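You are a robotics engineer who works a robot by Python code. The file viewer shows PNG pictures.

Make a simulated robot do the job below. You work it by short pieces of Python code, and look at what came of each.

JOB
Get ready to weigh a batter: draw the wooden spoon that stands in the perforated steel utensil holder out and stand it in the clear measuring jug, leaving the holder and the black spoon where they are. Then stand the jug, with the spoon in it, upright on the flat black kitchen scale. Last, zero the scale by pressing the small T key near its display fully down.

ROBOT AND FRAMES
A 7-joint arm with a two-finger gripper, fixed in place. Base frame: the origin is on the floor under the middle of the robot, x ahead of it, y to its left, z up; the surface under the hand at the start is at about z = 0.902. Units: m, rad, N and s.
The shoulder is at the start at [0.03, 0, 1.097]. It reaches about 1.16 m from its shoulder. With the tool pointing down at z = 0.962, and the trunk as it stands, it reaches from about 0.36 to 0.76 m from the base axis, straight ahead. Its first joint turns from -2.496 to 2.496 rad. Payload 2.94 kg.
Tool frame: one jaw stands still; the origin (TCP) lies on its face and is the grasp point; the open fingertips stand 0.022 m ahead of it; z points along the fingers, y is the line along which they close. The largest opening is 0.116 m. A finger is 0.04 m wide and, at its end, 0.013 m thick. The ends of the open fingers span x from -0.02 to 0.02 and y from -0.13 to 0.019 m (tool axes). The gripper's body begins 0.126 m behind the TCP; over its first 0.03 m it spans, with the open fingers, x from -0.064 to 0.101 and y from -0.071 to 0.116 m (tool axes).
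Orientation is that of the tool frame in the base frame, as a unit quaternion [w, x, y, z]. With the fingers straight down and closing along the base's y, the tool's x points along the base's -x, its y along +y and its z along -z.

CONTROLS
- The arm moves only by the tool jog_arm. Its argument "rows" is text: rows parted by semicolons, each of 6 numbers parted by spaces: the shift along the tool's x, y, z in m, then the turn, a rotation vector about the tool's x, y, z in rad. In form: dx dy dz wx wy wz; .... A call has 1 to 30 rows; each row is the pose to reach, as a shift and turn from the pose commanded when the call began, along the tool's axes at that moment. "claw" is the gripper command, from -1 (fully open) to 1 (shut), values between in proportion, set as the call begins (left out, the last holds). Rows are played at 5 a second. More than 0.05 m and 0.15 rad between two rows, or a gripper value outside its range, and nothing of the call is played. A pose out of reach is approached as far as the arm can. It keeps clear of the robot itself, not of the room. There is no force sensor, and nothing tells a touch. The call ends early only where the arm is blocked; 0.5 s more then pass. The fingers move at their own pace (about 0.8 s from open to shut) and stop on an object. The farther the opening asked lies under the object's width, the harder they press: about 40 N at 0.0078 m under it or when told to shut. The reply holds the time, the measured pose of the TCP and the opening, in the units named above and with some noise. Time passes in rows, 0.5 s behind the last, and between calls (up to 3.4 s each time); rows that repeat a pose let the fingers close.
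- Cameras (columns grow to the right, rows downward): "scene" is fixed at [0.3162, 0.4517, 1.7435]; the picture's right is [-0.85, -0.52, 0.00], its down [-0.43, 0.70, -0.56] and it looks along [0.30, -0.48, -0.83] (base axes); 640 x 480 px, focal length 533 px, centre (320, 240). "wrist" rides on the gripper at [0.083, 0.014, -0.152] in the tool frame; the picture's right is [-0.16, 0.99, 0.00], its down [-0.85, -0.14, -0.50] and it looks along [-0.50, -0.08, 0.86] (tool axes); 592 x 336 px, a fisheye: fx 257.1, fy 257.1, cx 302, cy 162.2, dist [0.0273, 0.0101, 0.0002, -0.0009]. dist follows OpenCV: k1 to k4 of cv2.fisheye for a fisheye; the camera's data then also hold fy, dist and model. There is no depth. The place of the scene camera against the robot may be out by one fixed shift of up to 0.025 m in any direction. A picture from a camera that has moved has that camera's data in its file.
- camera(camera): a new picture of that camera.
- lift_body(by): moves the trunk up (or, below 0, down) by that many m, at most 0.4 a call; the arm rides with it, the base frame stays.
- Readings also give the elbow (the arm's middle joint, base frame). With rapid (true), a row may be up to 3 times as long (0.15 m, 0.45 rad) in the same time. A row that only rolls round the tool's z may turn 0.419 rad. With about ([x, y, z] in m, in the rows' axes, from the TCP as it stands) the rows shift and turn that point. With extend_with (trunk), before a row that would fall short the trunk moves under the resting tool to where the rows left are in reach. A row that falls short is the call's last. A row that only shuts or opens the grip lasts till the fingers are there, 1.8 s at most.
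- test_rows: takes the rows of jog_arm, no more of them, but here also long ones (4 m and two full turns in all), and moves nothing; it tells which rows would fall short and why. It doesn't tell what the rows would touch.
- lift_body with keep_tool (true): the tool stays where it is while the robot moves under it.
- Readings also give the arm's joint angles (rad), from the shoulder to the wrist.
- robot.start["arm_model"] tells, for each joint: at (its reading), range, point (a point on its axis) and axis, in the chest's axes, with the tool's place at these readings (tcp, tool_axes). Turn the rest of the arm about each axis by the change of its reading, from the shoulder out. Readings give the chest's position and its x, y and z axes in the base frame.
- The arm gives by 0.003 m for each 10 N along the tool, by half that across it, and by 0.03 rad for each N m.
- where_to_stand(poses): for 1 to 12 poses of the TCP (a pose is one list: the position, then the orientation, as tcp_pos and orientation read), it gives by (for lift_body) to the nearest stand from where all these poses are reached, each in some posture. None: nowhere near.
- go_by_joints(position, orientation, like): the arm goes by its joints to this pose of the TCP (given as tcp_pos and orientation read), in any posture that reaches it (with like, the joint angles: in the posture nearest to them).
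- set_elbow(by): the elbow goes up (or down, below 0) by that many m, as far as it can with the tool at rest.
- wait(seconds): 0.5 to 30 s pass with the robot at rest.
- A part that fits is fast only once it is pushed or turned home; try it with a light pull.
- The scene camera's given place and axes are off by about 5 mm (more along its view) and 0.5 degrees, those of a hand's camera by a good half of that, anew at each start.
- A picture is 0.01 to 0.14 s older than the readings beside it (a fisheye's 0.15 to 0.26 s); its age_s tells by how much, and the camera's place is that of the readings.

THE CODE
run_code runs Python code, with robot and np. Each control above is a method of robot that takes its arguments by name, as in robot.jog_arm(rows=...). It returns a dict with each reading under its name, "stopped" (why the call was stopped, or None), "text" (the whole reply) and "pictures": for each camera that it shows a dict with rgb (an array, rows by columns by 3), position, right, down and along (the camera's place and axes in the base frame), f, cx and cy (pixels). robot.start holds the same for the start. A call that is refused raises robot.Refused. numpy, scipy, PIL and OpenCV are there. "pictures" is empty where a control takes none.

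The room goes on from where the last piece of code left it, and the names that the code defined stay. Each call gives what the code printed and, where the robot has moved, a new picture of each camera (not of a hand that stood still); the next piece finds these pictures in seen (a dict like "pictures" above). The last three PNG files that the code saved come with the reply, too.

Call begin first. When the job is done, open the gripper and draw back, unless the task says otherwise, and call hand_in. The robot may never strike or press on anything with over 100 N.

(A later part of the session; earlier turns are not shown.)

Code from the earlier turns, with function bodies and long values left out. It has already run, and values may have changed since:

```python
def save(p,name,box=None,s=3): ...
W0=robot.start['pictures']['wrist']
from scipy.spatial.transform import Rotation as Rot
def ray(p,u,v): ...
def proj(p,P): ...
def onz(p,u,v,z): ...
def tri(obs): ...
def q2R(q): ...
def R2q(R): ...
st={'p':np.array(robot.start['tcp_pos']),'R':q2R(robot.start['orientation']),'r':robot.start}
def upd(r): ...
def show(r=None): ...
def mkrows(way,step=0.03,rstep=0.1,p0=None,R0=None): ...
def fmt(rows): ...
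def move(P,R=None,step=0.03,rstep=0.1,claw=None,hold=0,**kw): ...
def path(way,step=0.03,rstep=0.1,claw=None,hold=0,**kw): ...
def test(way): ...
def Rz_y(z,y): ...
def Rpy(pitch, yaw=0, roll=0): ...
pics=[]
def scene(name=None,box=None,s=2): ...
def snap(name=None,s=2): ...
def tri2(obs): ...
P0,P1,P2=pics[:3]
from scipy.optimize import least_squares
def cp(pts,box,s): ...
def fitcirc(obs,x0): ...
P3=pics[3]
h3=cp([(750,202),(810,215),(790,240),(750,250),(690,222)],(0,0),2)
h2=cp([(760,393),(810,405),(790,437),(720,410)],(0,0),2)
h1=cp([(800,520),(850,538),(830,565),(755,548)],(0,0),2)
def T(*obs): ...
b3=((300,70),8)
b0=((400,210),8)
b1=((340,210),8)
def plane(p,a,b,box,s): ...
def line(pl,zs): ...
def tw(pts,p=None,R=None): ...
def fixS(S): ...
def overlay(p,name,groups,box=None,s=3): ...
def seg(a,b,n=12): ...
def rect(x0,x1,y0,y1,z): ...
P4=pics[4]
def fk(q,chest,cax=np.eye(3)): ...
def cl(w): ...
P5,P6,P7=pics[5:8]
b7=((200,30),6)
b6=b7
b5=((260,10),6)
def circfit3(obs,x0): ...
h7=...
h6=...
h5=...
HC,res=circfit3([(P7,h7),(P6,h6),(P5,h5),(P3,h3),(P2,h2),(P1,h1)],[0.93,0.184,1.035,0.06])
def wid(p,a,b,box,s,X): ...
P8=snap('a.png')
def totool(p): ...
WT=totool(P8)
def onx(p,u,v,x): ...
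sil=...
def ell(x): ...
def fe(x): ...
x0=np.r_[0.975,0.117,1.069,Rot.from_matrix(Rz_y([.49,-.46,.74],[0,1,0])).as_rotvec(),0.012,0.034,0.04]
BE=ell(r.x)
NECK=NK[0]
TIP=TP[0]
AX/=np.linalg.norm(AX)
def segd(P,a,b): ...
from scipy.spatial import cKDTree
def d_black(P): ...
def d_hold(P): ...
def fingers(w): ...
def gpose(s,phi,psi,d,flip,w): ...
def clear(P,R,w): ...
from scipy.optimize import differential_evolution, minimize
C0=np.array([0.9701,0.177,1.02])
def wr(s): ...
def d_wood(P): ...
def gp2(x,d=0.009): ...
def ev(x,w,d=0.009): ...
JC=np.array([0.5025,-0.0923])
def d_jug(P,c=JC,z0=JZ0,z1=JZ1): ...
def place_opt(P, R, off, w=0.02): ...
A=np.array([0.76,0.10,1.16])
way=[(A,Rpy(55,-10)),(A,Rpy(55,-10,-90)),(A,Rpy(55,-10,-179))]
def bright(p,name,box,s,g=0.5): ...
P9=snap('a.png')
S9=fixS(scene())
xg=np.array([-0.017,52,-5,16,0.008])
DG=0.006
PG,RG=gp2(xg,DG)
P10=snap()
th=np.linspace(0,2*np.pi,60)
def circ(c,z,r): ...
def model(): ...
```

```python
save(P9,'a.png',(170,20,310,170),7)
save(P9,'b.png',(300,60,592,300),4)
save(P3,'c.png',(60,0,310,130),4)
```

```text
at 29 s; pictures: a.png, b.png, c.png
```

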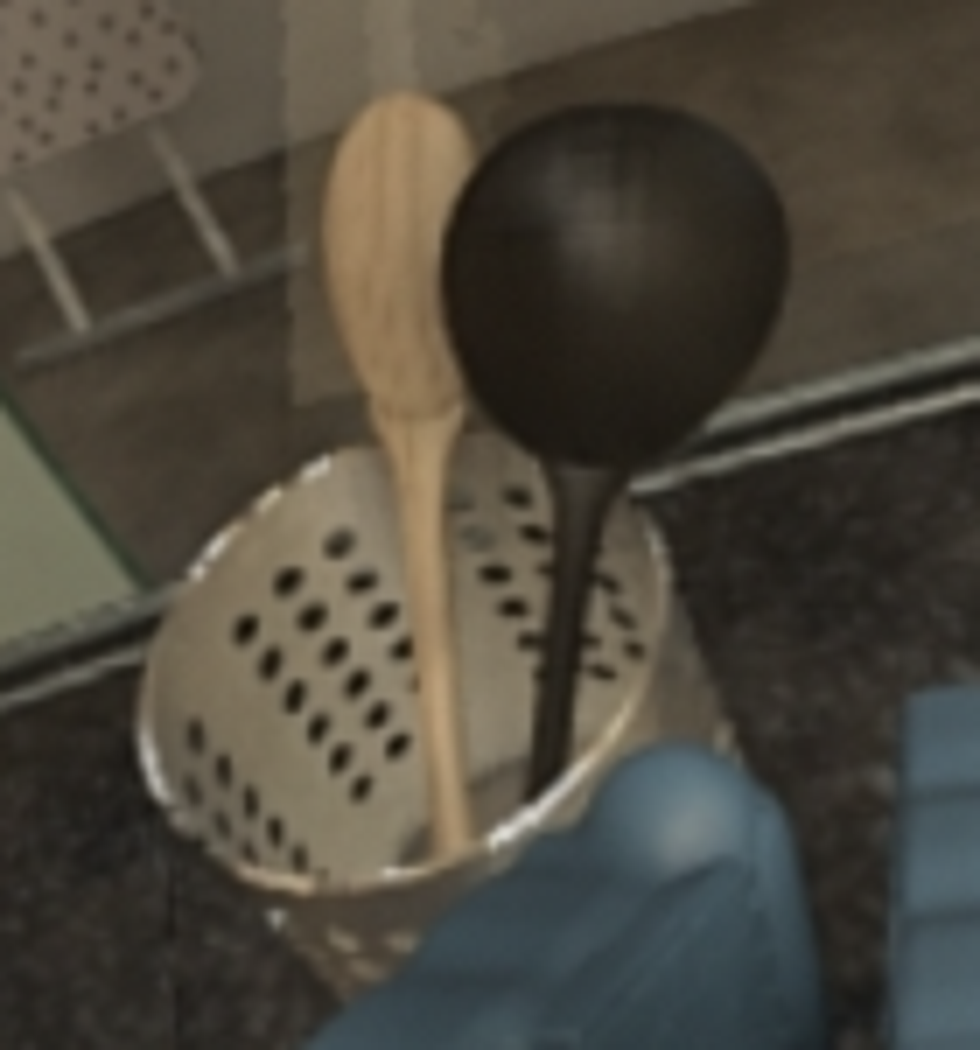

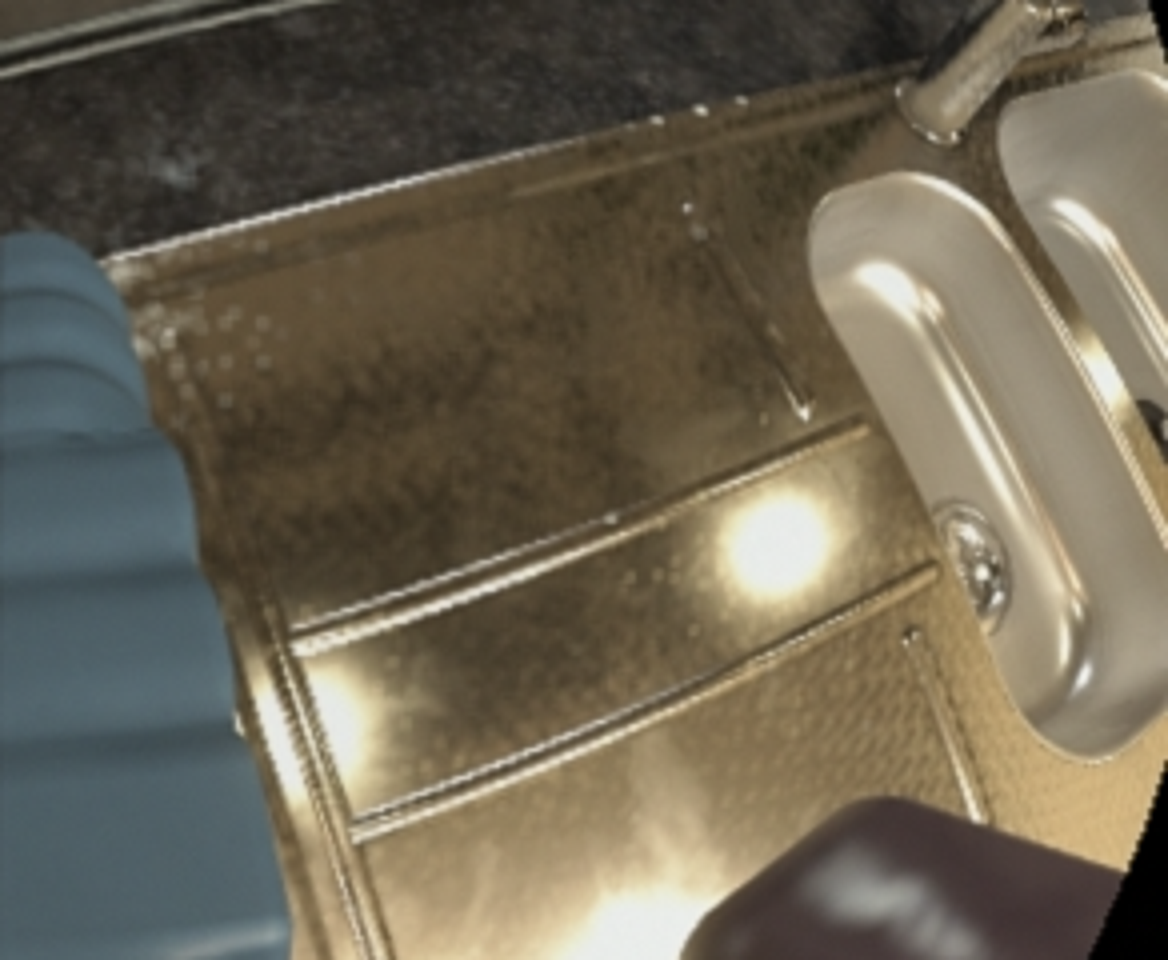

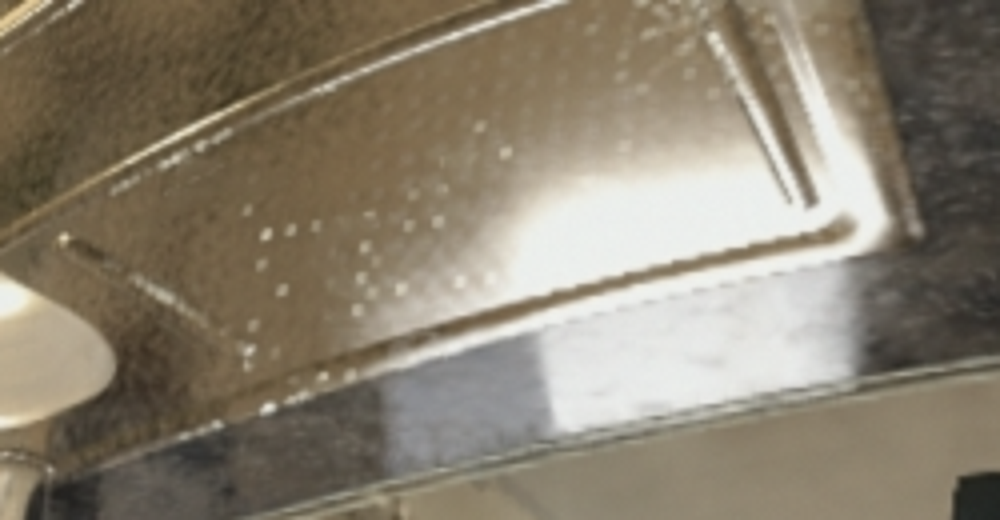

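```python
W0['tcp']=np.array(robot.start['tcp_pos']);W0['R']=q2R(robot.start['orientation'])
b9=((170,20),7);b10=((200,20),6);h2_=((0,0),2);o1=((0,0),1)
def O(p,uv,b): return (p,cp([uv],*b)[0])
PTS={
'T':[O(P0,(956,237),h2_),O(P1,(791,222),h2_),O(P2,(742,21),h2_),O(W0,(633,519),((380,0),4))],
'logo':[O(P0,(918,62),h2_),O(P1,(714,31),h2_),O(W0,(613,200),((380,0),4))],
'D3':[O(P0,(936,251),h2_),O(P1,(767,238),h2_),O(P2,(708,41),h2_)],
'D4':[O(P0,(887,256),h2_),O(P1,(702,247),h2_),O(P2,(621,51),h2_)],
'disc':[O(P2,(890,483),h2_),O(P3,(883,281),h2_),O(P4,(903,33),h2_),O(P5,(927,192),h2_),O(P6,(976,228),h2_),O(P7,(465,116),o1),O(P8,(909,169),h2_),O(P9,(246,126),h2_),O(P10,(123,89),o1)],
'corner':[O(P3,(920,240),((60,0),4)),O(P6,(433,82),h2_),O(P10,(408,122),o1),O(P1,(0,0),h2_)][:3],
'neck':[O(P7,(511,548),b7),O(P5,(487,462),b5),O(P3,(483,503),b3),O(P0,(490,582),b0),O(P1,(428,660),b1),O(P9,(417,405),b9),O(P10,(492,310),b10)],
'tip':[O(P7,(550,833),b7),O(P5,(458,722),b5),O(P3,(415,775),b3),O(P0,(465,800),b0),O(P1,(390,890),b1),O(P9,(405,92),b9)],
}
h9=cp([(142,730),(152,650),(205,568),(320,463),(480,432),(650,525),(668,600),(630,715),(520,825),(380,880),(260,878),(175,820)],*b9)
h10=cp([(225,630),(295,500),(390,410),(600,330),(880,420),(945,530),(953,680),(905,820),(855,885),(520,1050),(420,1035)],*b10)
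RIM=[(P7,h7),(P6,h6),(P5,h5),(P3,h3),(P2,h2),(P1,h1),(P9,h9),(P10,h10)]
WH=[(P7,cp([(462,260),(490,450)],*b7)),(P6,cp([(610,225),(646,450)],*b6)),(P5,cp([(502,220),(492,390)],*b5)),(P3,cp([(522,295),(492,460)],*b3)),(P0,cp([(498,410),(490,570)],*b0)),(P1,cp([(456,435),(434,620)],*b1)),(P9,cp([(420,500),(436,680),(452,840)],*b9)),(P10,cp([(525,440),(552,560),(565,610)],*b10))]
BH=[(P7,cp([(288,285),(286,490)],*b7)),(P6,cp([(428,255),(424,480)],*b6)),(P5,cp([(348,270),(322,400)],*b5)),(P9,cp([(577,530),(560,660),(547,770)],*b9)),(P10,cp([(772,440),(768,620)],*b10))]
allp=[W0]+pics[:11];idx={id(p):i for i,p in enumerate(allp)}
def corr(p,m,e=np.zeros(6)):
    q=dict(p);R=p['R'];dR=R@Rot.from_rotvec(m[3:]+e[3:]).as_matrix()@R.T
    q['position']=p['position']+R@(m[:3]+e[:3])
    for k in('right','down','along'):q[k]=dR@p[k]
    return q
names=list(PTS)
X0=np.r_[np.zeros(6),np.zeros(6*len(allp)),np.concatenate([tri([(p,)+uv for p,uv in PTS[n]])[0] for n in names]),HC,0.9498,0.1869,0.9802,0.172,0.9254,0.1635,0.9548,0.1359]
def unpack(X):
    m=X[:6];E=X[6:6+6*len(allp)].reshape(-1,6);k=6+6*len(allp);Pn=X[k:k+3*len(names)].reshape(-1,3);k+=3*len(names)
    return m,E,Pn,X[k:k+4],X[k+4:k+8],X[k+8:k+12]
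def curve_res(uv,pts):
    out=[]
    for q in pts:
        d=uv-np.array(q);i=np.argmin((d**2).sum(1));i=min(max(i,1),len(uv)-2);t=uv[i+1]-uv[i-1];t/=np.linalg.norm(t);out.append(d[i,0]*t[1]-d[i,1]*t[0])
    return out
tt=np.linspace(-0.05,2*np.pi+.05,721)
def fB(X):
    m,E,Pn,H,Wl,Bl=unpack(X);cs=[corr(p,m,E[i]) for i,p in enumerate(allp)];res=[]
    for n,Pt in zip(names,Pn):
        for p,uv in PTS[n]: res+=list((proj(cs[idx[id(p)]],Pt)[0]-uv)/(1.0 if n in('tip','neck','corner','disc') else 0.6))
    C=np.stack([H[0]+H[3]*np.cos(tt),H[1]+H[3]*np.sin(tt),H[2]+0*tt],1)
    for p,pts in RIM: res+=list(np.array(curve_res(proj(cs[idx[id(p)]],C),pts))/0.8)
    for L,obs in((Wl,WH),(Bl,BH)):
        a=np.array([L[0],L[1],0.99]);b=np.array([L[2],L[3],1.035]);C=a+np.outer(np.linspace(-2,2,200),b-a)
        for p,pts in obs: res+=list(np.array(curve_res(proj(cs[idx[id(p)]],C),pts))/0.5)
    res+=list(m[:3]/0.003)+list(m[3:]/0.005)+list((E[:,:3]/0.0004).ravel())+list((E[:,3:]/0.0015).ravel())
    return np.array(res)
r=least_squares(fB,X0,loss='soft_l1',x_scale=0.001,max_nfev=30)
MNT,E,Pn,H,Wl,Bl=unpack(r.x);print('mount',MNT,'rms',np.sqrt((r.fun**2).mean()),np.sqrt((fB(X0)**2).mean()))
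print('sd',np.sqrt(np.diag(np.linalg.inv(r.jac.T@r.jac)))[:6])
for n,p in zip(names,Pn):print(n,p)
print(H,Wl,Bl);print(E[-1])
```

```text
mount [ 0.0009  0.0007 -0.0001 -0.0003 -0.001  -0.0044] rms 0.566499268985138 1.6627569386397374
sd [0.0008 0.0008 0.0016 0.0022 0.0023 0.002 ]
T [0.5871 0.1891 0.9214]
logo [0.4122 0.134  0.9182]
D3 [0.6001 0.1654 0.9205]
D4 [0.5997 0.105  0.9208]
disc [1.1416 0.4043 1.0541]
corner [0.9405 0.0613 0.8989]
neck [0.9848 0.1713 1.0447]
tip [1.0216 0.1514 1.1   ]
[0.9301 0.1856 1.0339 0.0589] [0.9455 0.1899 0.9763 0.175 ] [0.9258 0.1644 0.9497 0.1403]
[ 0.0002 -0.0002  0.0001  0.0005  0.001   0.0004]
at 29 s; pictures: none, as the robot has not moved
```

```python
Cc={id(p):corr(p,MNT,E[i]) for i,p in enumerate(allp)}
def cc(p): return Cc.get(id(p)) or (corr(p,MNT) if 'R' in p else p)
HC=H.copy();NECK=Pn[names.index('neck')];TIP=Pn[names.index('tip')];TKEY=Pn[0]
a=np.array([Wl[0],Wl[1],0.99]);b=np.array([Wl[2],Wl[3],1.035]);AX=(b-a)/np.linalg.norm(b-a);C0=a+(b-a)*(0.03/0.045)
LAT=np.cross([0,0,1],AX);LAT/=np.linalg.norm(LAT);NRM=np.cross(AX,LAT);sN=(NECK-C0)@AX
print('AX',AX,'C0',C0,'sN',sN,'neck off',(NECK-C0)@LAT,(NECK-C0)@NRM,'tip',(TIP-C0)@np.array([AX,LAT,NRM]).T,'foot',C0+AX*(0.907-1.02)/AX[2],(0.907-1.02)/AX[2])
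Ba=np.array([Bl[0],Bl[1],0.99]);Bb=np.array([Bl[2],Bl[3],1.035])
sil0=sil[:-1]+[(P9,cp([(443,270),(470,170),(600,102),(720,130),(789,250),(760,350),(680,445),(520,445),(465,370)],*b9)),(P10,cp([(513,60),(540,210),(600,300),(700,355),(850,330),(950,230),(1000,50)],*b10))]
sil=[(cc(p),pts) for p,pts in sil0]
r=least_squares(fe,x0);BE=ell(r.x);print(BE,np.abs(r.fun).max())
u=np.random.randn(12000,3);u/=np.linalg.norm(u,axis=1)[:,None]
BK=cKDTree(BE[0]+(u*BE[2])@BE[1].T)
def d_black(P):
    d1=segd(P,Ba-(Bb-Ba)*1.5,Bb+(Bb-Ba)*0.2)-0.005
    d2=segd(P,Bb+(Bb-Ba)*0.1,Bb+(Bb-Ba)*0.25)-0.008
    d3=BK.query(P)[0];ins=np.linalg.norm(((P-BE[0])@BE[1])/BE[2],axis=1)<1
    return np.minimum(np.minimum(d1,d2),np.where(ins,-d3,d3))
def rounded(w):
    fx,mv=fingers(w)
    # round the tip corners
    for F,r in((mv,0.007),(fx,0.003)):
        zt=F[:,2].max();k=np.clip((np.abs(F[:,0])-(0.02-r))/r,0,1)
        F[:,2]=np.minimum(F[:,2],zt-r*(1-np.sqrt(1-k**2)))
    F=np.vstack([fx,mv]);return F[F[:,2]>-0.11]
FG={w:rounded(w) for w in(0.018,0.02,0.022,0.024)}
for s in(-0.022,-0.017,-0.012,-0.006):
    def cost(y):
        x=np.r_[s,y];b,h,wd,mis=ev(x,0.02,0.004)
        return -min(b,h,wd+0.001)*1000+0.3*max(abs(mis)-5,0)+max(0,(-13-(x[1]-55)*1.3)-x[2])
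    r=differential_evolution(cost,[(46,60),(-20,5),(-5,25),(0.006,0.014)],maxiter=25,popsize=8,seed=1,polish=False)
    x=np.r_[s,r.x];print(x,np.array(ev(x,0.02,0.004)))
```

```text
AX [ 0.5454 -0.2626  0.796 ] C0 [0.966 0.18  1.02 ] sN 0.03223201501780631 neck off 0.000315315882652429 -0.0015110702032552733 tip [ 0.1015 -0.0016 -0.0013] foot [0.8886 0.2173 0.907 ] -0.14196782319675944
(array([0.9697, 0.1203, 1.0724]), array([[ 0.8959,  0.0567,  0.4406],
       [ 0.1392,  0.9061, -0.3996],
       [-0.4218,  0.4194,  0.8039]]), array([0.0082, 0.0351, 0.0386])) 0.002530020534929358
[-0.022  47.6538 -3.0459 17.6307  0.0064] [ 0.0007  0.0007 -0.0003 -4.0061]
[-0.017  51.3838 -5.4038 17.0091  0.0081] [ 0.0003  0.0003  0.0013 -4.8588]
[-0.012  48.6289  2.7922 21.7607  0.0061] [ 0.0015 -0.0001 -0.0008 -4.7914]
[-0.006  57.3388  4.0991 18.3692  0.0062] [-0.0005 -0.0009 -0.0011 -0.8553]
at 29 s; pictures: none, as the robot has not moved
```

```python
xg=np.array([-0.0145,50,-2,19,0.0075]);DG=0.005
PG,RG=gp2(xg,DG);print(PG,np.array(ev(xg,0.02,DG)))
F0=FG[0.02]
F=F0@RG.T+PG
for nm,f in(('black',d_black),('hold',d_hold),('wood',d_wood)):
    d=f(F);print(nm,[(np.round(F0[m][np.argmin(d[m])],3),round(d[m].min(),4)) for m in((F0[:,1]>-0.005)&(F0[:,2]>-0.02),(F0[:,1]>-0.005)&(F0[:,2]<=-0.02),(F0[:,1]<-0.005)&(F0[:,2]>-0.02),(F0[:,1]<-0.005)&(F0[:,2]<=-0.02))])
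for b in(0.07,0.05,0.04,0.03,0.02,0.01,0):
    F=F0@RG.T+PG-RG[:,2]*b;print(b,np.array([d_black(F).min(),d_hold(F).min(),d_wood(F).min()]))
test([(PG-RG[:,2]*0.07,RG),(PG,RG)])
```

```text
[0.9525 0.1769 1.0098] [ 0.001  -0.0001  0.0005 -4.8395]
black [(array([-0.02 ,  0.018, -0.007]), np.float64(0.001)), (array([ 0.02 ,  0.02 , -0.022]), np.float64(0.0054)), (array([-0.02 , -0.021, -0.004]), np.float64(0.0399)), (array([ 0.02 , -0.023, -0.021]), np.float64(0.0423))]
hold [(array([0.02 , 0.008, 0.019]), np.float64(0.0053)), (array([-0.022,  0.024, -0.076]), np.float64(0.0014)), (array([ 0.02 , -0.04 ,  0.013]), np.float64(-0.0001)), (array([-0.021, -0.055, -0.048]), np.float64(0.007))]
wood [(array([-0.02 ,  0.   ,  0.007]), np.float64(0.0005)), (array([ 0.02 ,  0.   , -0.021]), np.float64(0.02)), (array([ 0.02 , -0.02 ,  0.006]), np.float64(0.0049)), (array([ 0.02 , -0.023, -0.021]), np.float64(0.0223))]
0.07 [0.0332 0.0065 0.0467]
0.05 [0.0183 0.0053 0.0273]
0.04 [0.0119 0.005  0.0178]
0.03 [0.0071 0.0046 0.0089]
0.02 [0.0041 0.0033 0.0023]
0.01 [0.0019 0.0016 0.0006]
0 [ 0.001  -0.0001  0.0005]
every row is in reach
at 29 s; pictures: scene, wrist
```

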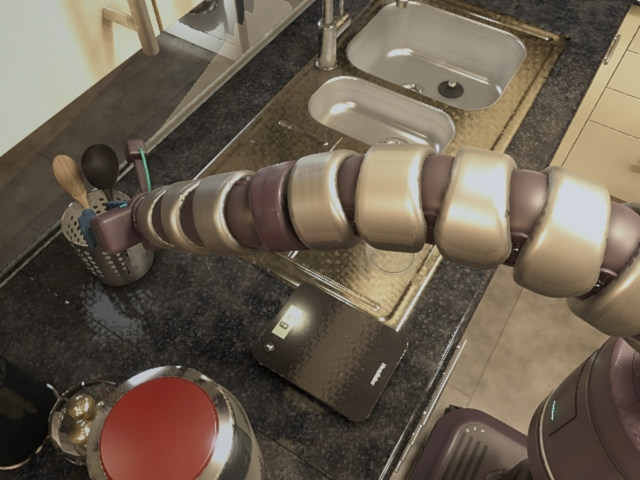

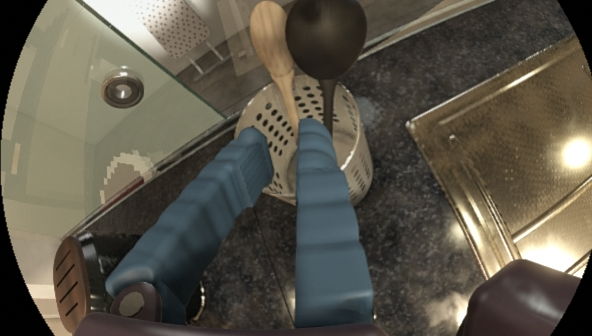

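```python
path([(PG-RG[:,2]*0.07,RG),(PG-RG[:,2]*0.035,RG)],step=0.01,rstep=0.04,claw=cl(0.018))
P11=snap()
def model():
    return [(circ(HC,HC[2],HC[3]),(255,0,0)),(C0+np.outer(np.linspace(-0.14,0.1,25),AX),(0,255,0)),(seg(Ba,Bb,8),(0,255,255)),(np.array([NECK,TIP,BE[0]]),(255,0,255))]
overlay(cc(P11),'a.png',model(),(180,10,400,220),5)
def status(w=0.018):
    F=FG[w]@st['R'].T+st['p']
    print('clear',np.array([d_black(F).min(),d_hold(F).min(),d_wood(F).min()]),'handle in tool',st['R'].T@(C0+AX*xg[0]-st['p']),'ang err',np.degrees(Rot.from_matrix(RG.T@st['R']).as_rotvec()))
status()
```

```text
t 30.1 p [0.9271, 0.1775, 1.0314] q [-0.064, 0.89, -0.168, 0.419] open 0.0176 stopped None
  j [-0.367, 0.438, 0.061, 0.161, 2.489, -0.131, 1.114] elbow [0.4936, 0.1406, 1.323] trunk [-0.275, 0.215]
pic 11 [0.9273 0.1774 1.0312] [0.8565 0.1387 1.1864]
clear [0.0083 0.0046 0.0117] handle in tool [-0.0005 -0.0077  0.038 ] ang err [0.067  0.2521 0.3701]
at 31 s; pictures: scene, wrist, a.png
```

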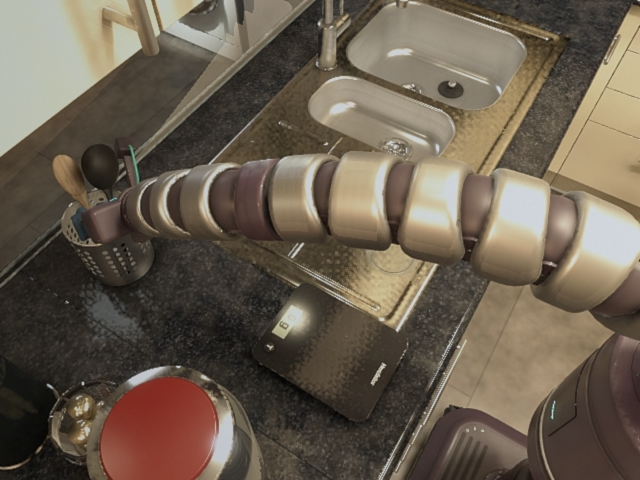

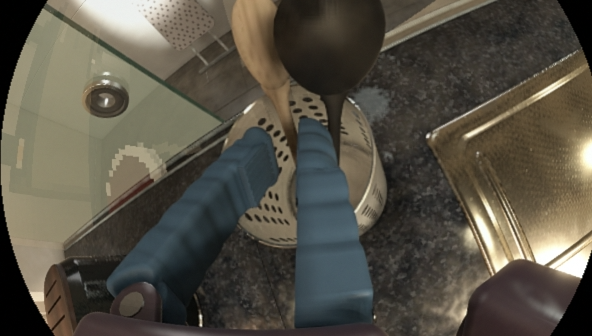

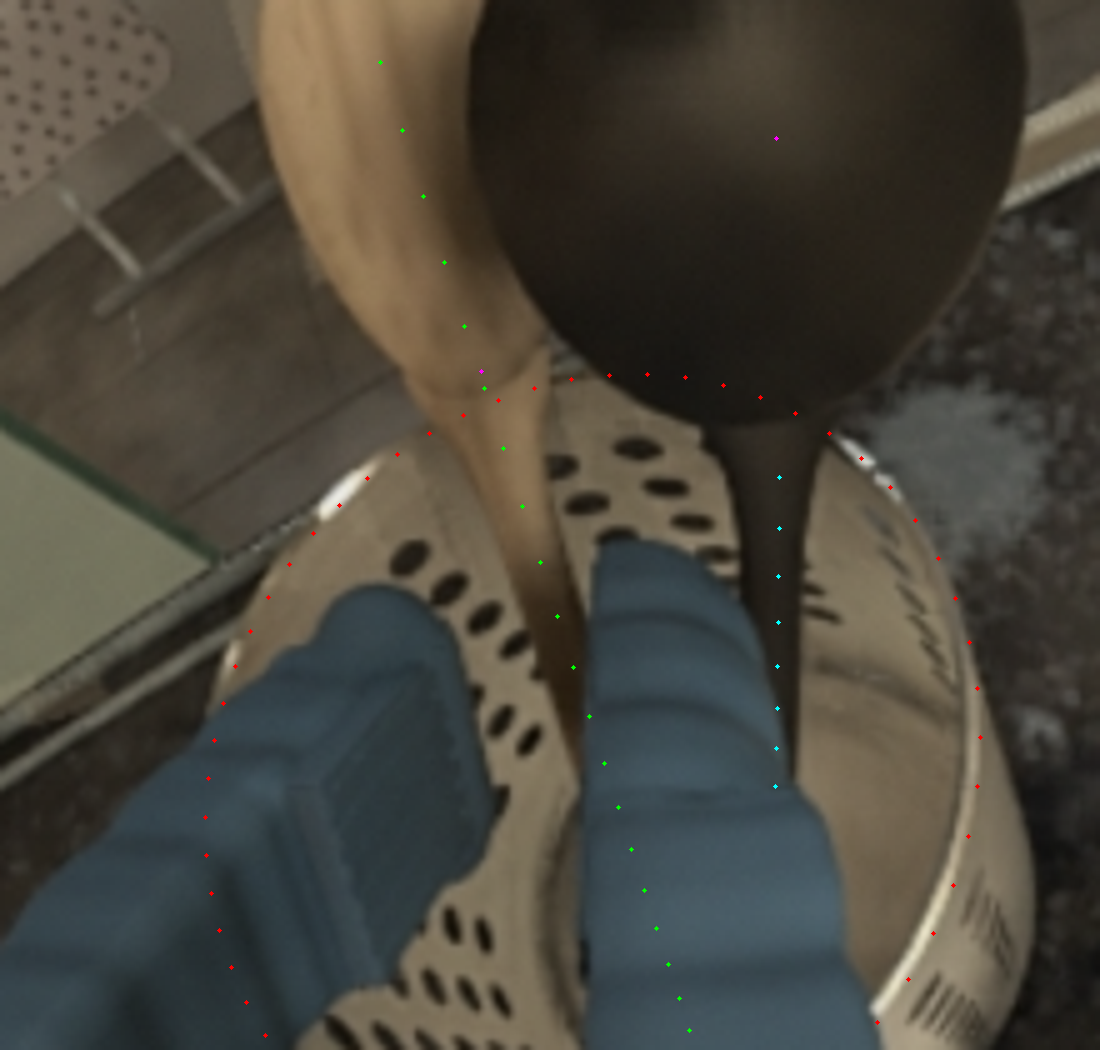

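```python
PG2=PG-RG[:,1]*0.0005
move(PG2-RG[:,2]*0.016,RG,step=0.005)
P12=snap();status()
overlay(cc(P12),'a.png',model(),(180,10,400,240),4.5)
move(PG2-RG[:,2]*0.001,RG,step=0.004)
P13=snap();status()
overlay(cc(P13),'b.png',model(),(180,10,400,260),4.5)
```

```text
t 31.8 p [0.9388, 0.1772, 1.0197] q [-0.065, 0.891, -0.166, 0.417] open 0.0176 stopped None
  j [-0.309, 0.464, 0.024, 0.127, 2.585, -0.147, 1.033] elbow [0.5011, 0.136, 1.3042] trunk [-0.275, 0.215]
pic 12 [0.9387 0.1774 1.0202] [0.8699 0.1399 1.1761]
clear [0.0031 0.0018 0.0012] handle in tool [ 0.0008 -0.0077  0.0223] ang err [ 0.2678 -0.0404  0.1072]
t 33.8 p [0.9514, 0.1776, 1.0105] q [-0.062, 0.892, -0.162, 0.418] open 0.0176 stopped None
  j [-0.265, 0.496, -0.007, 0.086, 2.648, -0.173, 0.969] elbow [0.5104, 0.1327, 1.2758] trunk [-0.275, 0.215]
pic 13 [0.9516 0.1776 1.0108] [0.8835 0.1405 1.1648]
clear [0.0014 0.0015 0.0001] handle in tool [ 0.0001 -0.0068  0.0063] ang err [ 0.098  -0.0529 -0.3617]
at 34 s; pictures: scene, wrist, a.png, b.png
```

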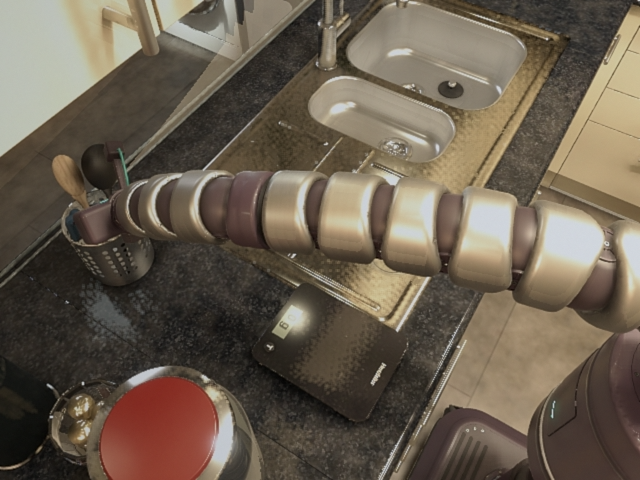

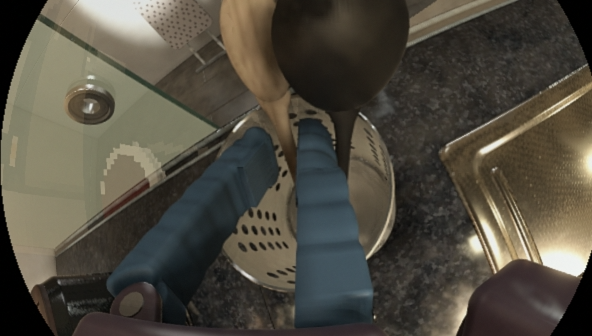

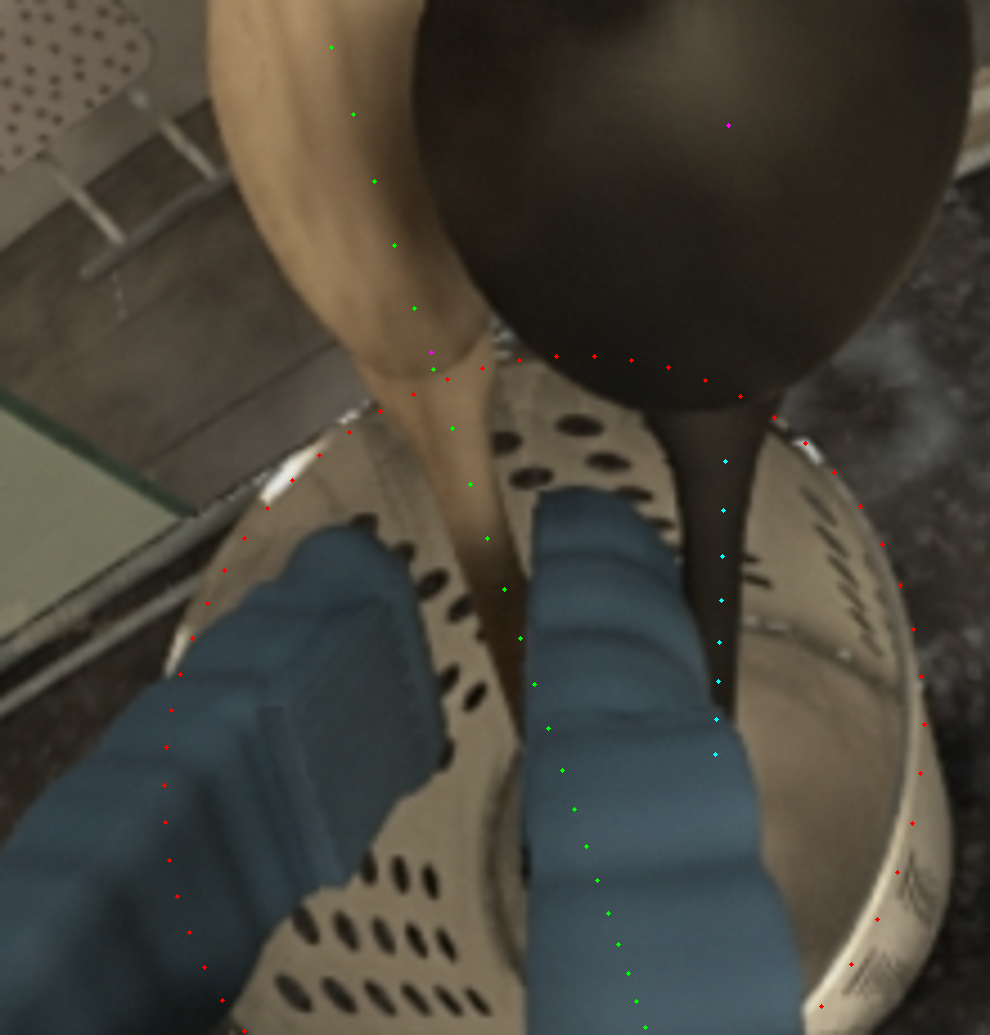

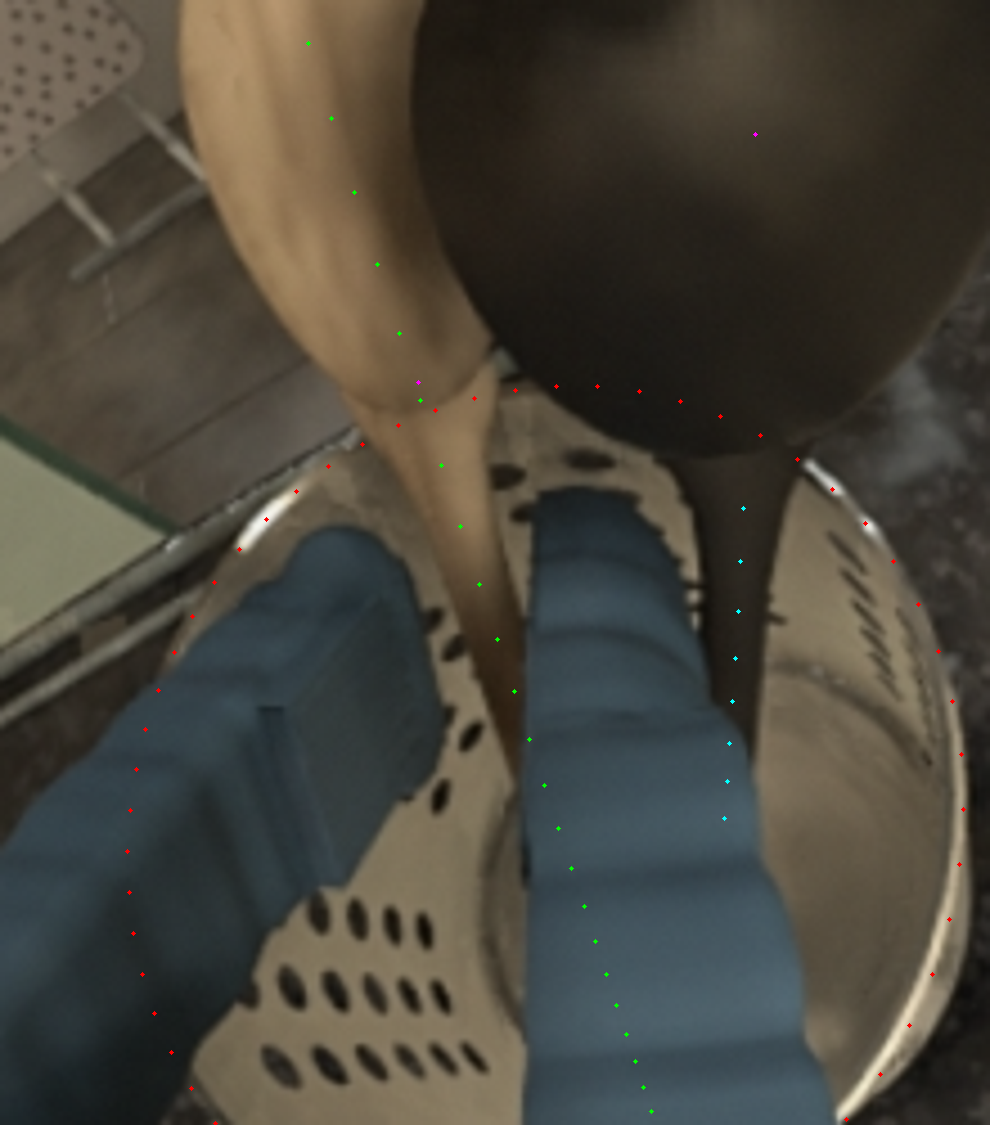

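```python
FG[0.012]=rounded(0.012)
x2=np.array([-0.0145,50,-2,15,0.0058]);PG3,RG3=gp2(x2,0.004)
print(np.array(ev(x2,0.012,0.004)),np.array(ev(x2,0.018,0.004)),RG3.T@AX)
move(PG3,RG3,step=0.002,rstep=0.025,claw=cl(0.0135))
move(PG3,RG3,claw=1,hold=3)
P14=snap()
overlay(cc(P14),'a.png',model(),(180,10,400,260),4.5)
```

```text
[ 0.0011  0.0029 -0.0001 -0.8547] [ 0.0011 -0.0003 -0.0001 -0.8547] [ 0.9961 -0.0149 -0.087 ]
t 35.3 p [0.9562, 0.178, 1.0096] q [-0.046, 0.897, -0.134, 0.418] open 0.0128 stopped None
  j [-0.227, 0.504, -0.031, 0.07, 2.663, -0.185, 0.892] elbow [0.511, 0.1293, 1.274] trunk [-0.275, 0.215]
t 36.2 p [0.9514, 0.1796, 1.0095] q [-0.049, 0.896, -0.134, 0.421] open 0.0089 stopped None
  j [-0.244, 0.496, -0.021, 0.086, 2.634, -0.171, 0.925] elbow [0.508, 0.1328, 1.2771] trunk [-0.275, 0.215]
pic 14 [0.9515 0.1798 1.0098] [0.8843 0.1455 1.1687]
at 37 s; pictures: scene, wrist, a.png
```

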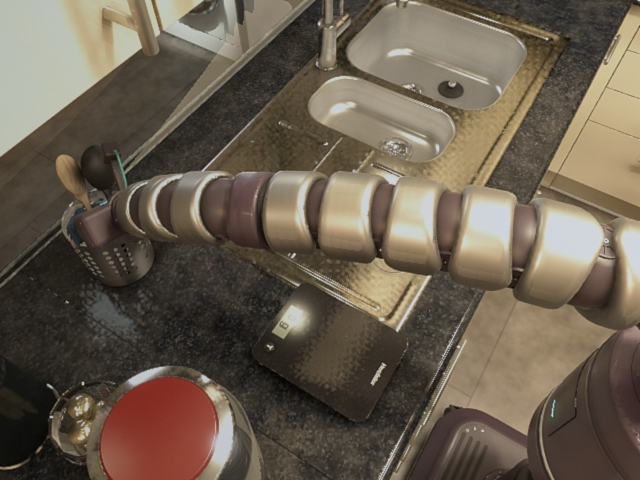

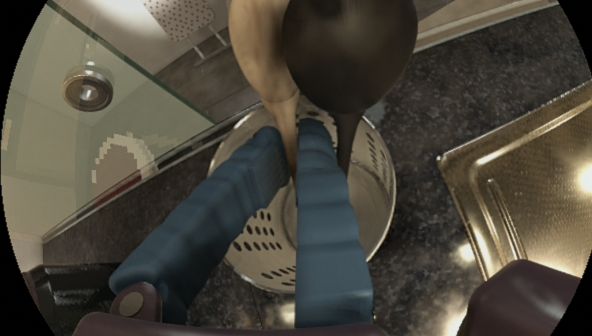

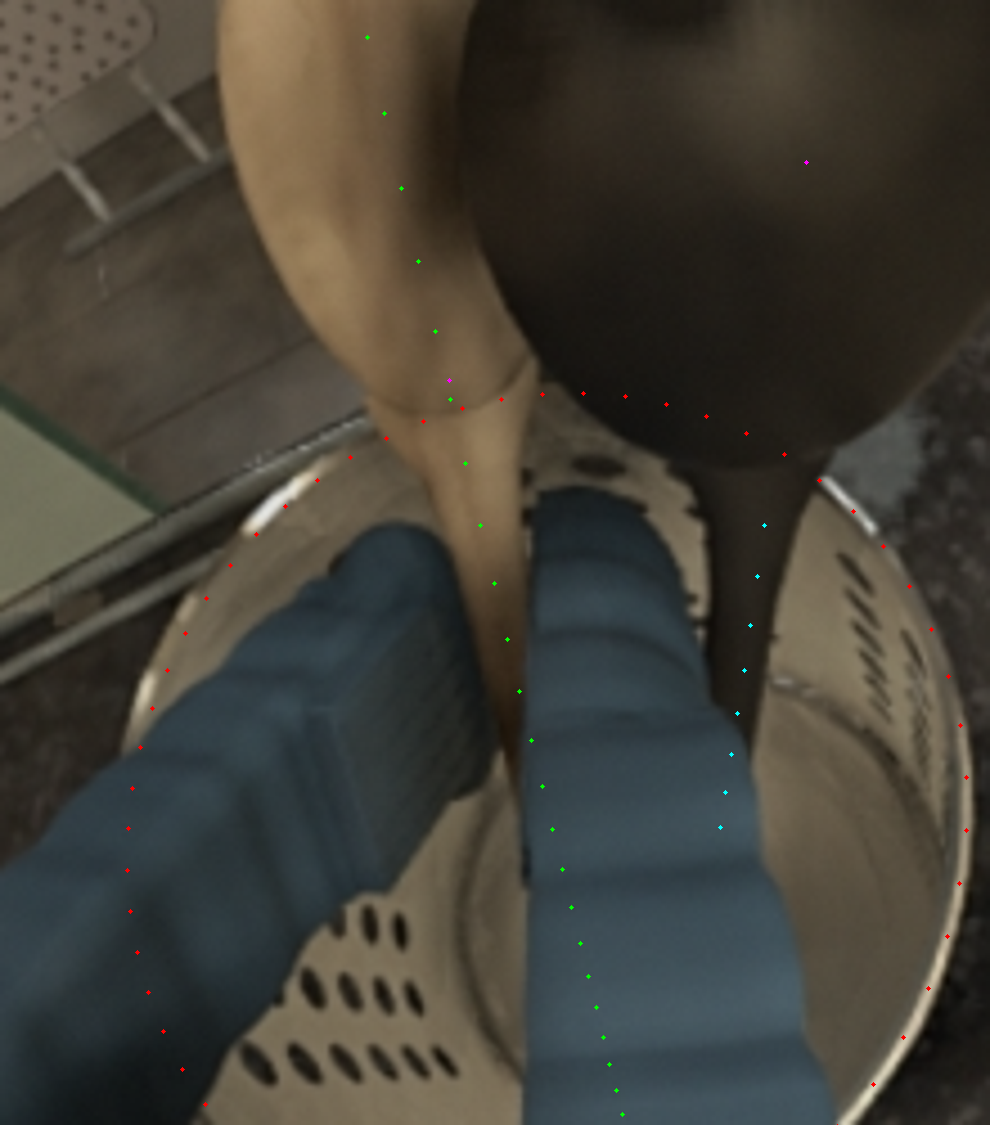

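```python
Pg,Rg=st['p'].copy(),st['R'].copy()
aT=np.array([0.9963,0.0,-0.086]);gT=np.array([0,-0.0048,0.0055])
footT=gT-aT*0.1275;tipT=gT+aT*0.116
print('foot',Pg+Rg@footT,'tip',Pg+Rg@tipT)
sp=[]
for s in np.linspace(-0.1275,0.116,80):
    w=max(wr(s-0.0145)-0.005,0)
    for k in(-1,0,1): sp.append(gT+aT*s+np.array([0,1,0])*k*w)
SPT=np.array(sp)
def minrot(a,b):
    a=a/np.linalg.norm(a);b=np.array(b,float)/np.linalg.norm(b);c=np.cross(a,b);return Rot.from_rotvec(c/np.linalg.norm(c)*np.arcsin(np.linalg.norm(c))).as_matrix()
def fpose(F,A):
    R=minrot(Rg@aT,A)@Rg;return np.array(F)-R@footT,R
F0_=Pg+Rg@footT
way=[fpose(F0_+[0.004,-0.003,0.012],[0.50,-0.235,0.83]),fpose([0.900,0.212,0.94],[0.42,-0.15,0.89]),fpose([0.908,0.21,0.98],[0.35,-0.07,0.93]),fpose([0.91,0.21,1.06],[0.33,-0.05,0.93])]
def sweep(way,n=5):
    pp,RR=st['p'],st['R']
    for P,R in way:
        rv=Rot.from_matrix(RR.T@R).as_rotvec()
        for i in range(1,n+1):
            yield pp+(P-pp)*i/n,RR@Rot.from_rotvec(rv*i/n).as_matrix()
        pp,RR=P,R
for P,R in sweep(way,4):
    F=FG[0.012]@R.T+P;S=SPT@R.T+P
    print(P,np.array([d_black(F).min(),d_hold(F).min(),d_black(S).min()-0.005,d_hold(S).min()-0.005]))
test(way)
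```

```text
foot [0.8876 0.2197 0.9061] tip [1.0195 0.152  1.0993]
[0.9512 0.1804 1.014 ] [ 0.0038  0.0041  0.0057 -0.0005]
[0.9509 0.181  1.0183] [0.0057 0.0058 0.0055 0.0008]
[0.9506 0.1816 1.0225] [0.0076 0.0063 0.0054 0.002 ]
[0.9503 0.1823 1.0267] [0.0095 0.0065 0.0052 0.0033]
[0.9498 0.1838 1.0341] [0.0129 0.0078 0.0053 0.0056]
[0.9494 0.1854 1.0415] [0.0123 0.011  0.006  0.0079]
[0.9489 0.1869 1.0489] [0.0125 0.0138 0.0073 0.0103]
[0.9484 0.1885 1.0563] [0.0137 0.0151 0.0088 0.0127]
[0.9481 0.1905 1.0676] [0.0174 0.0185 0.0125 0.0145]
[0.9479 0.1926 1.0788] [0.0221 0.0261 0.0167 0.0163]
[0.9476 0.1947 1.09  ] [0.0264 0.0354 0.021  0.018 ]
[0.9473 0.1967 1.1013] [0.0308 0.0453 0.0254 0.0198]
[0.9473 0.1974 1.1215] [0.0375 0.065  0.0359 0.0202]
[0.9472 0.198  1.1417] [0.0482 0.0848 0.0469 0.0205]
[0.9472 0.1986 1.162 ] [0.0617 0.1048 0.0581 0.0215]
[0.9471 0.1993 1.1822] [0.077  0.1248 0.0652 0.0317]
every row is in reach
at 37 s; pictures: scene, wrist
```

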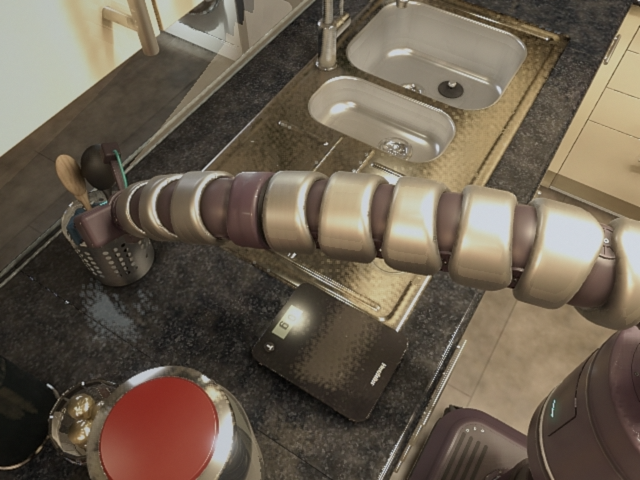

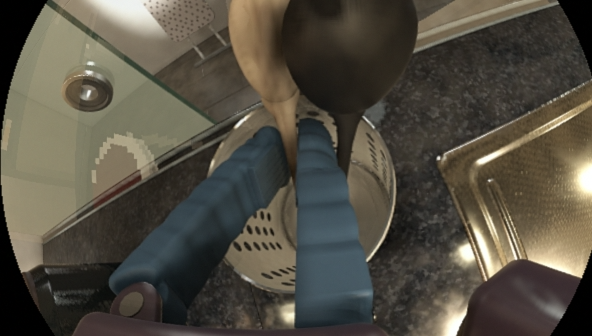

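```python
path(way[:2],step=0.004,rstep=0.02)
P15=snap()
overlay(cc(P15),'a.png',[model()[0],model()[2],(tw(SPT[1::9]),(0,255,0))],(180,0,440,300),3.6)
```

```text
t 39.8 p [0.9492, 0.1887, 1.056] q [-0.008, 0.865, -0.088, 0.493] open 0.0089 stopped None
  j [-0.583, 0.463, 0.188, 0.133, 2.112, -0.112, 1.22] elbow [0.481, 0.1676, 1.2988] trunk [-0.275, 0.215]
pic 15 [0.9489 0.1895 1.0571] [0.8595 0.1721 1.2047]
at 40 s; pictures: scene, wrist, a.png
```

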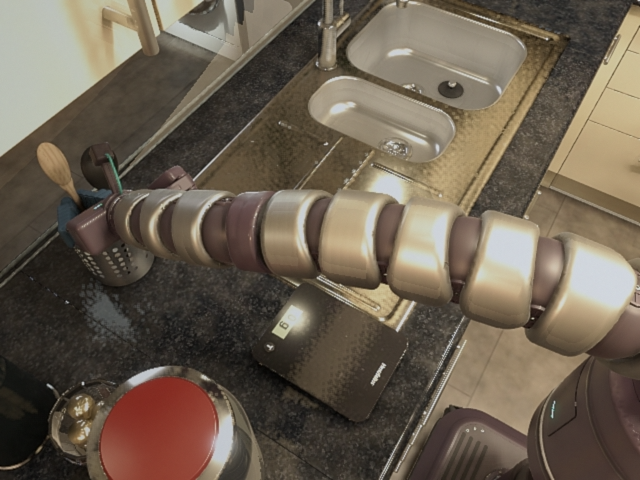

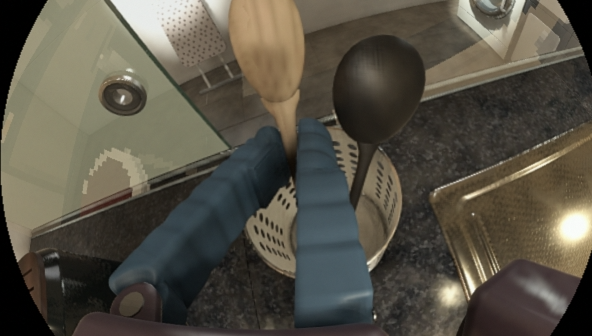

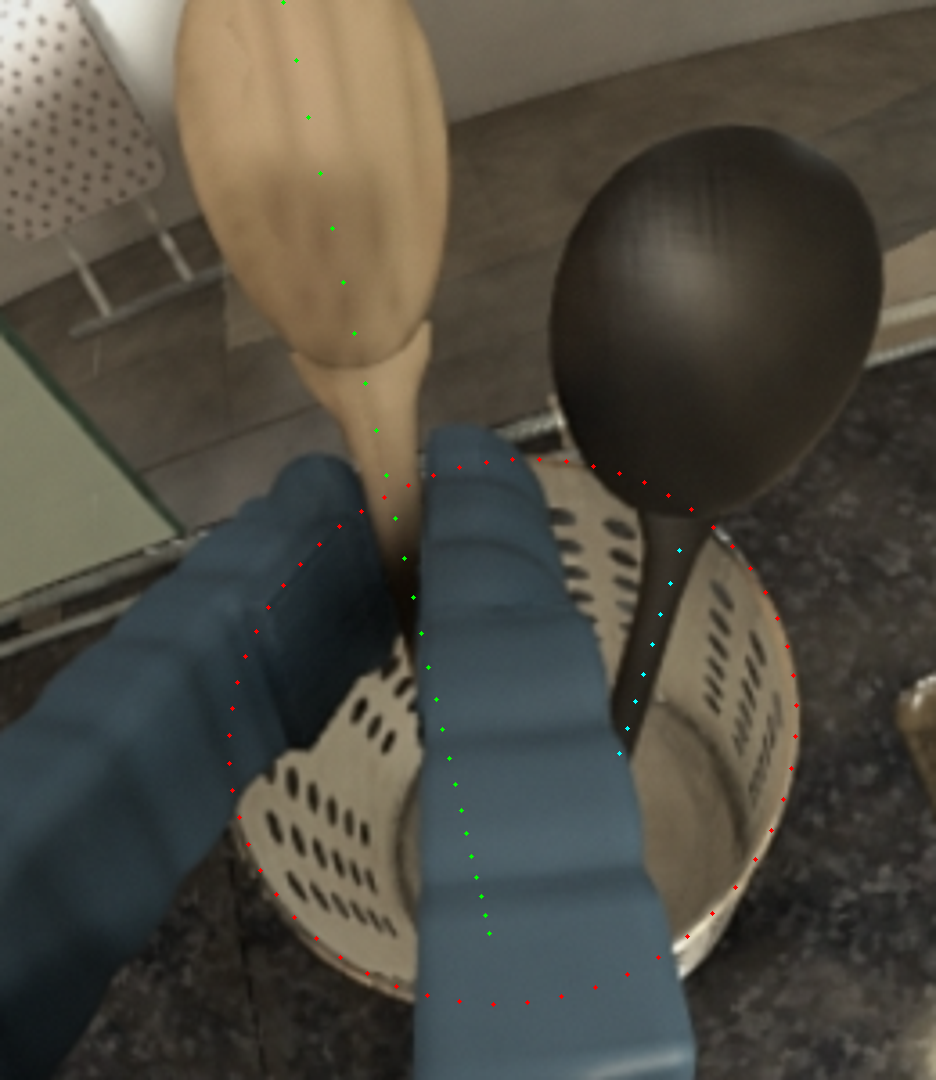

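```python
path(way[2:],step=0.01,rstep=0.03)
P16=snap()
S16=fixS(scene())
overlay(S16,'a.png',[model()[0],(tw(SPT[1::9]),(0,255,0))],(0,60,240,300),4)
```

```text
t 43.5 p [0.9474, 0.198, 1.182] q [0.022, 0.842, -0.045, 0.538] open 0.0089 stopped None
  j [-0.661, 0.401, 0.222, 0.141, 1.983, -0.136, 1.138] elbow [0.46, 0.1692, 1.3697] trunk [-0.275, 0.215]
pic 16 [0.9484 0.199  1.182 ] [0.8448 0.1935 1.3216]
at 44 s; pictures: scene, wrist, a.png
```

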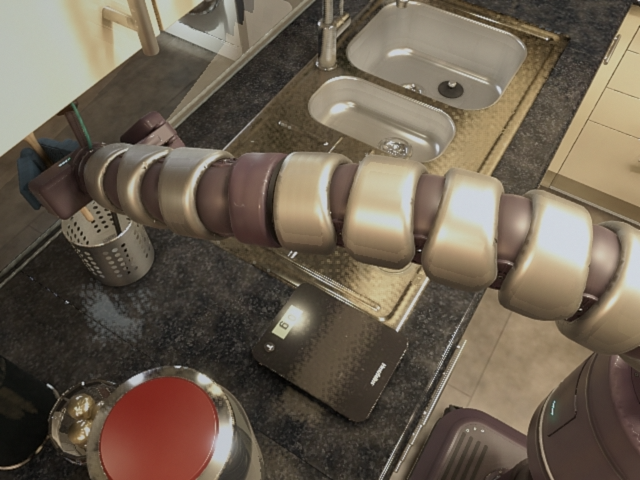

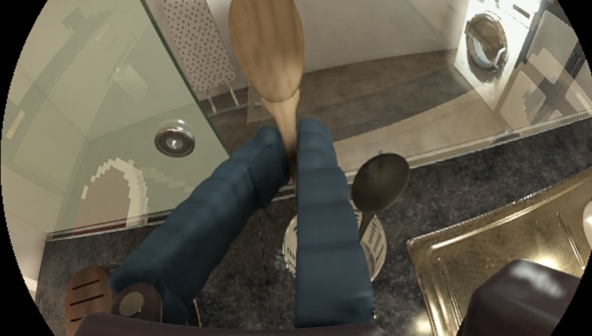

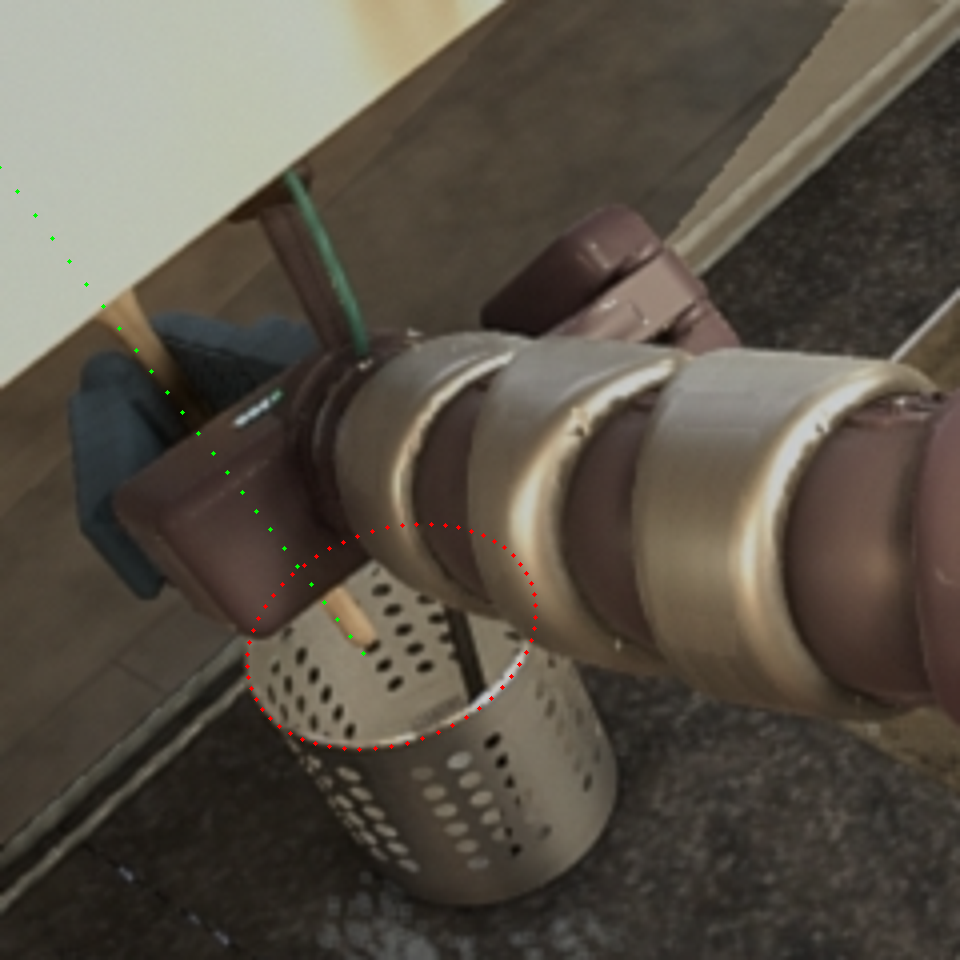

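```python
move([0.86,0.19,1.195],Rpy(62,-8,180),step=0.02,rstep=0.05)
move([0.72,0.08,1.21],Rpy(58,-25,180),step=0.025,rstep=0.06)
def jpose(az,lean,fr,fz,spin=0,fl=0):
    a=np.radians(az);er=np.array([np.cos(a),np.sin(a),0]);el=np.array([-np.sin(a),np.cos(a),0])
    A=er*np.sin(np.radians(lean))+np.array([0,0,np.cos(np.radians(lean))])
    R=Rz_y(A,el)@Rot.from_euler('z',spin,degrees=True).as_matrix()@Rz_y(aT,[0,-1,0]).T
    foot=np.r_[JC,0]+er*fr+el*fl+[0,0,fz]
    return foot-R@footT,R
for az in(-100,-90,-75,-60,-45):
    w=[jpose(az,25,-0.02,1.08),jpose(az,25,-0.02,0.99),jpose(az,29,-0.033,0.92)]
    print(az,w[-1][0],w[-1][1][:,2]);test(w)
S17=fixS(scene())
overlay(S17,'a.png',[(tw(SPT[1::9]),(0,255,0))],(110,50,350,290),4)
```

```text
t 46.1 p [0.8612, 0.1874, 1.1932] q [0.037, 0.855, -0.063, 0.514] open 0.0089 stopped None
  j [-1.215, 0.295, 0.574, 0.155, 1.503, -0.173, 1.18] elbow [0.3855, 0.1639, 1.398] trunk [-0.275, 0.215]
t 48.4 p [0.7181, 0.0814, 1.2131] q [0.102, 0.855, -0.189, 0.473] open 0.0089 stopped None
  j [-0.937, 0.106, 0.641, 0.412, 0.77, -0.429, 1.806] elbow [0.3422, 0.0341, 1.4687] trunk [-0.301, 0.189]
-100 [ 0.4936 -0.1153  1.0346] [-0.1441 -0.8171 -0.5582]
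every row is in reach
-90 [ 0.4977 -0.1166  1.0346] [ 0.     -0.8297 -0.5582]
every row is in reach
-75 [ 0.5041 -0.117   1.0346] [ 0.2147 -0.8014 -0.5582]
every row is in reach
-60 [ 0.5105 -0.1157  1.0346] [ 0.4148 -0.7185 -0.5582]
every row is in reach
-45 [ 0.5163 -0.1128  1.0346] [ 0.5867 -0.5867 -0.5582]
would fall short: row 1, 2, 3 (row 1: joint 4 at its end (1 is at the shoulder); short by 0.021 m and 0.017 rad; the last pose is in reach with the trunk moved by 0.1 m; with extend_with the robot looks for a place from which the rows are in reach)
at 48 s; pictures: scene, wrist, a.png
```

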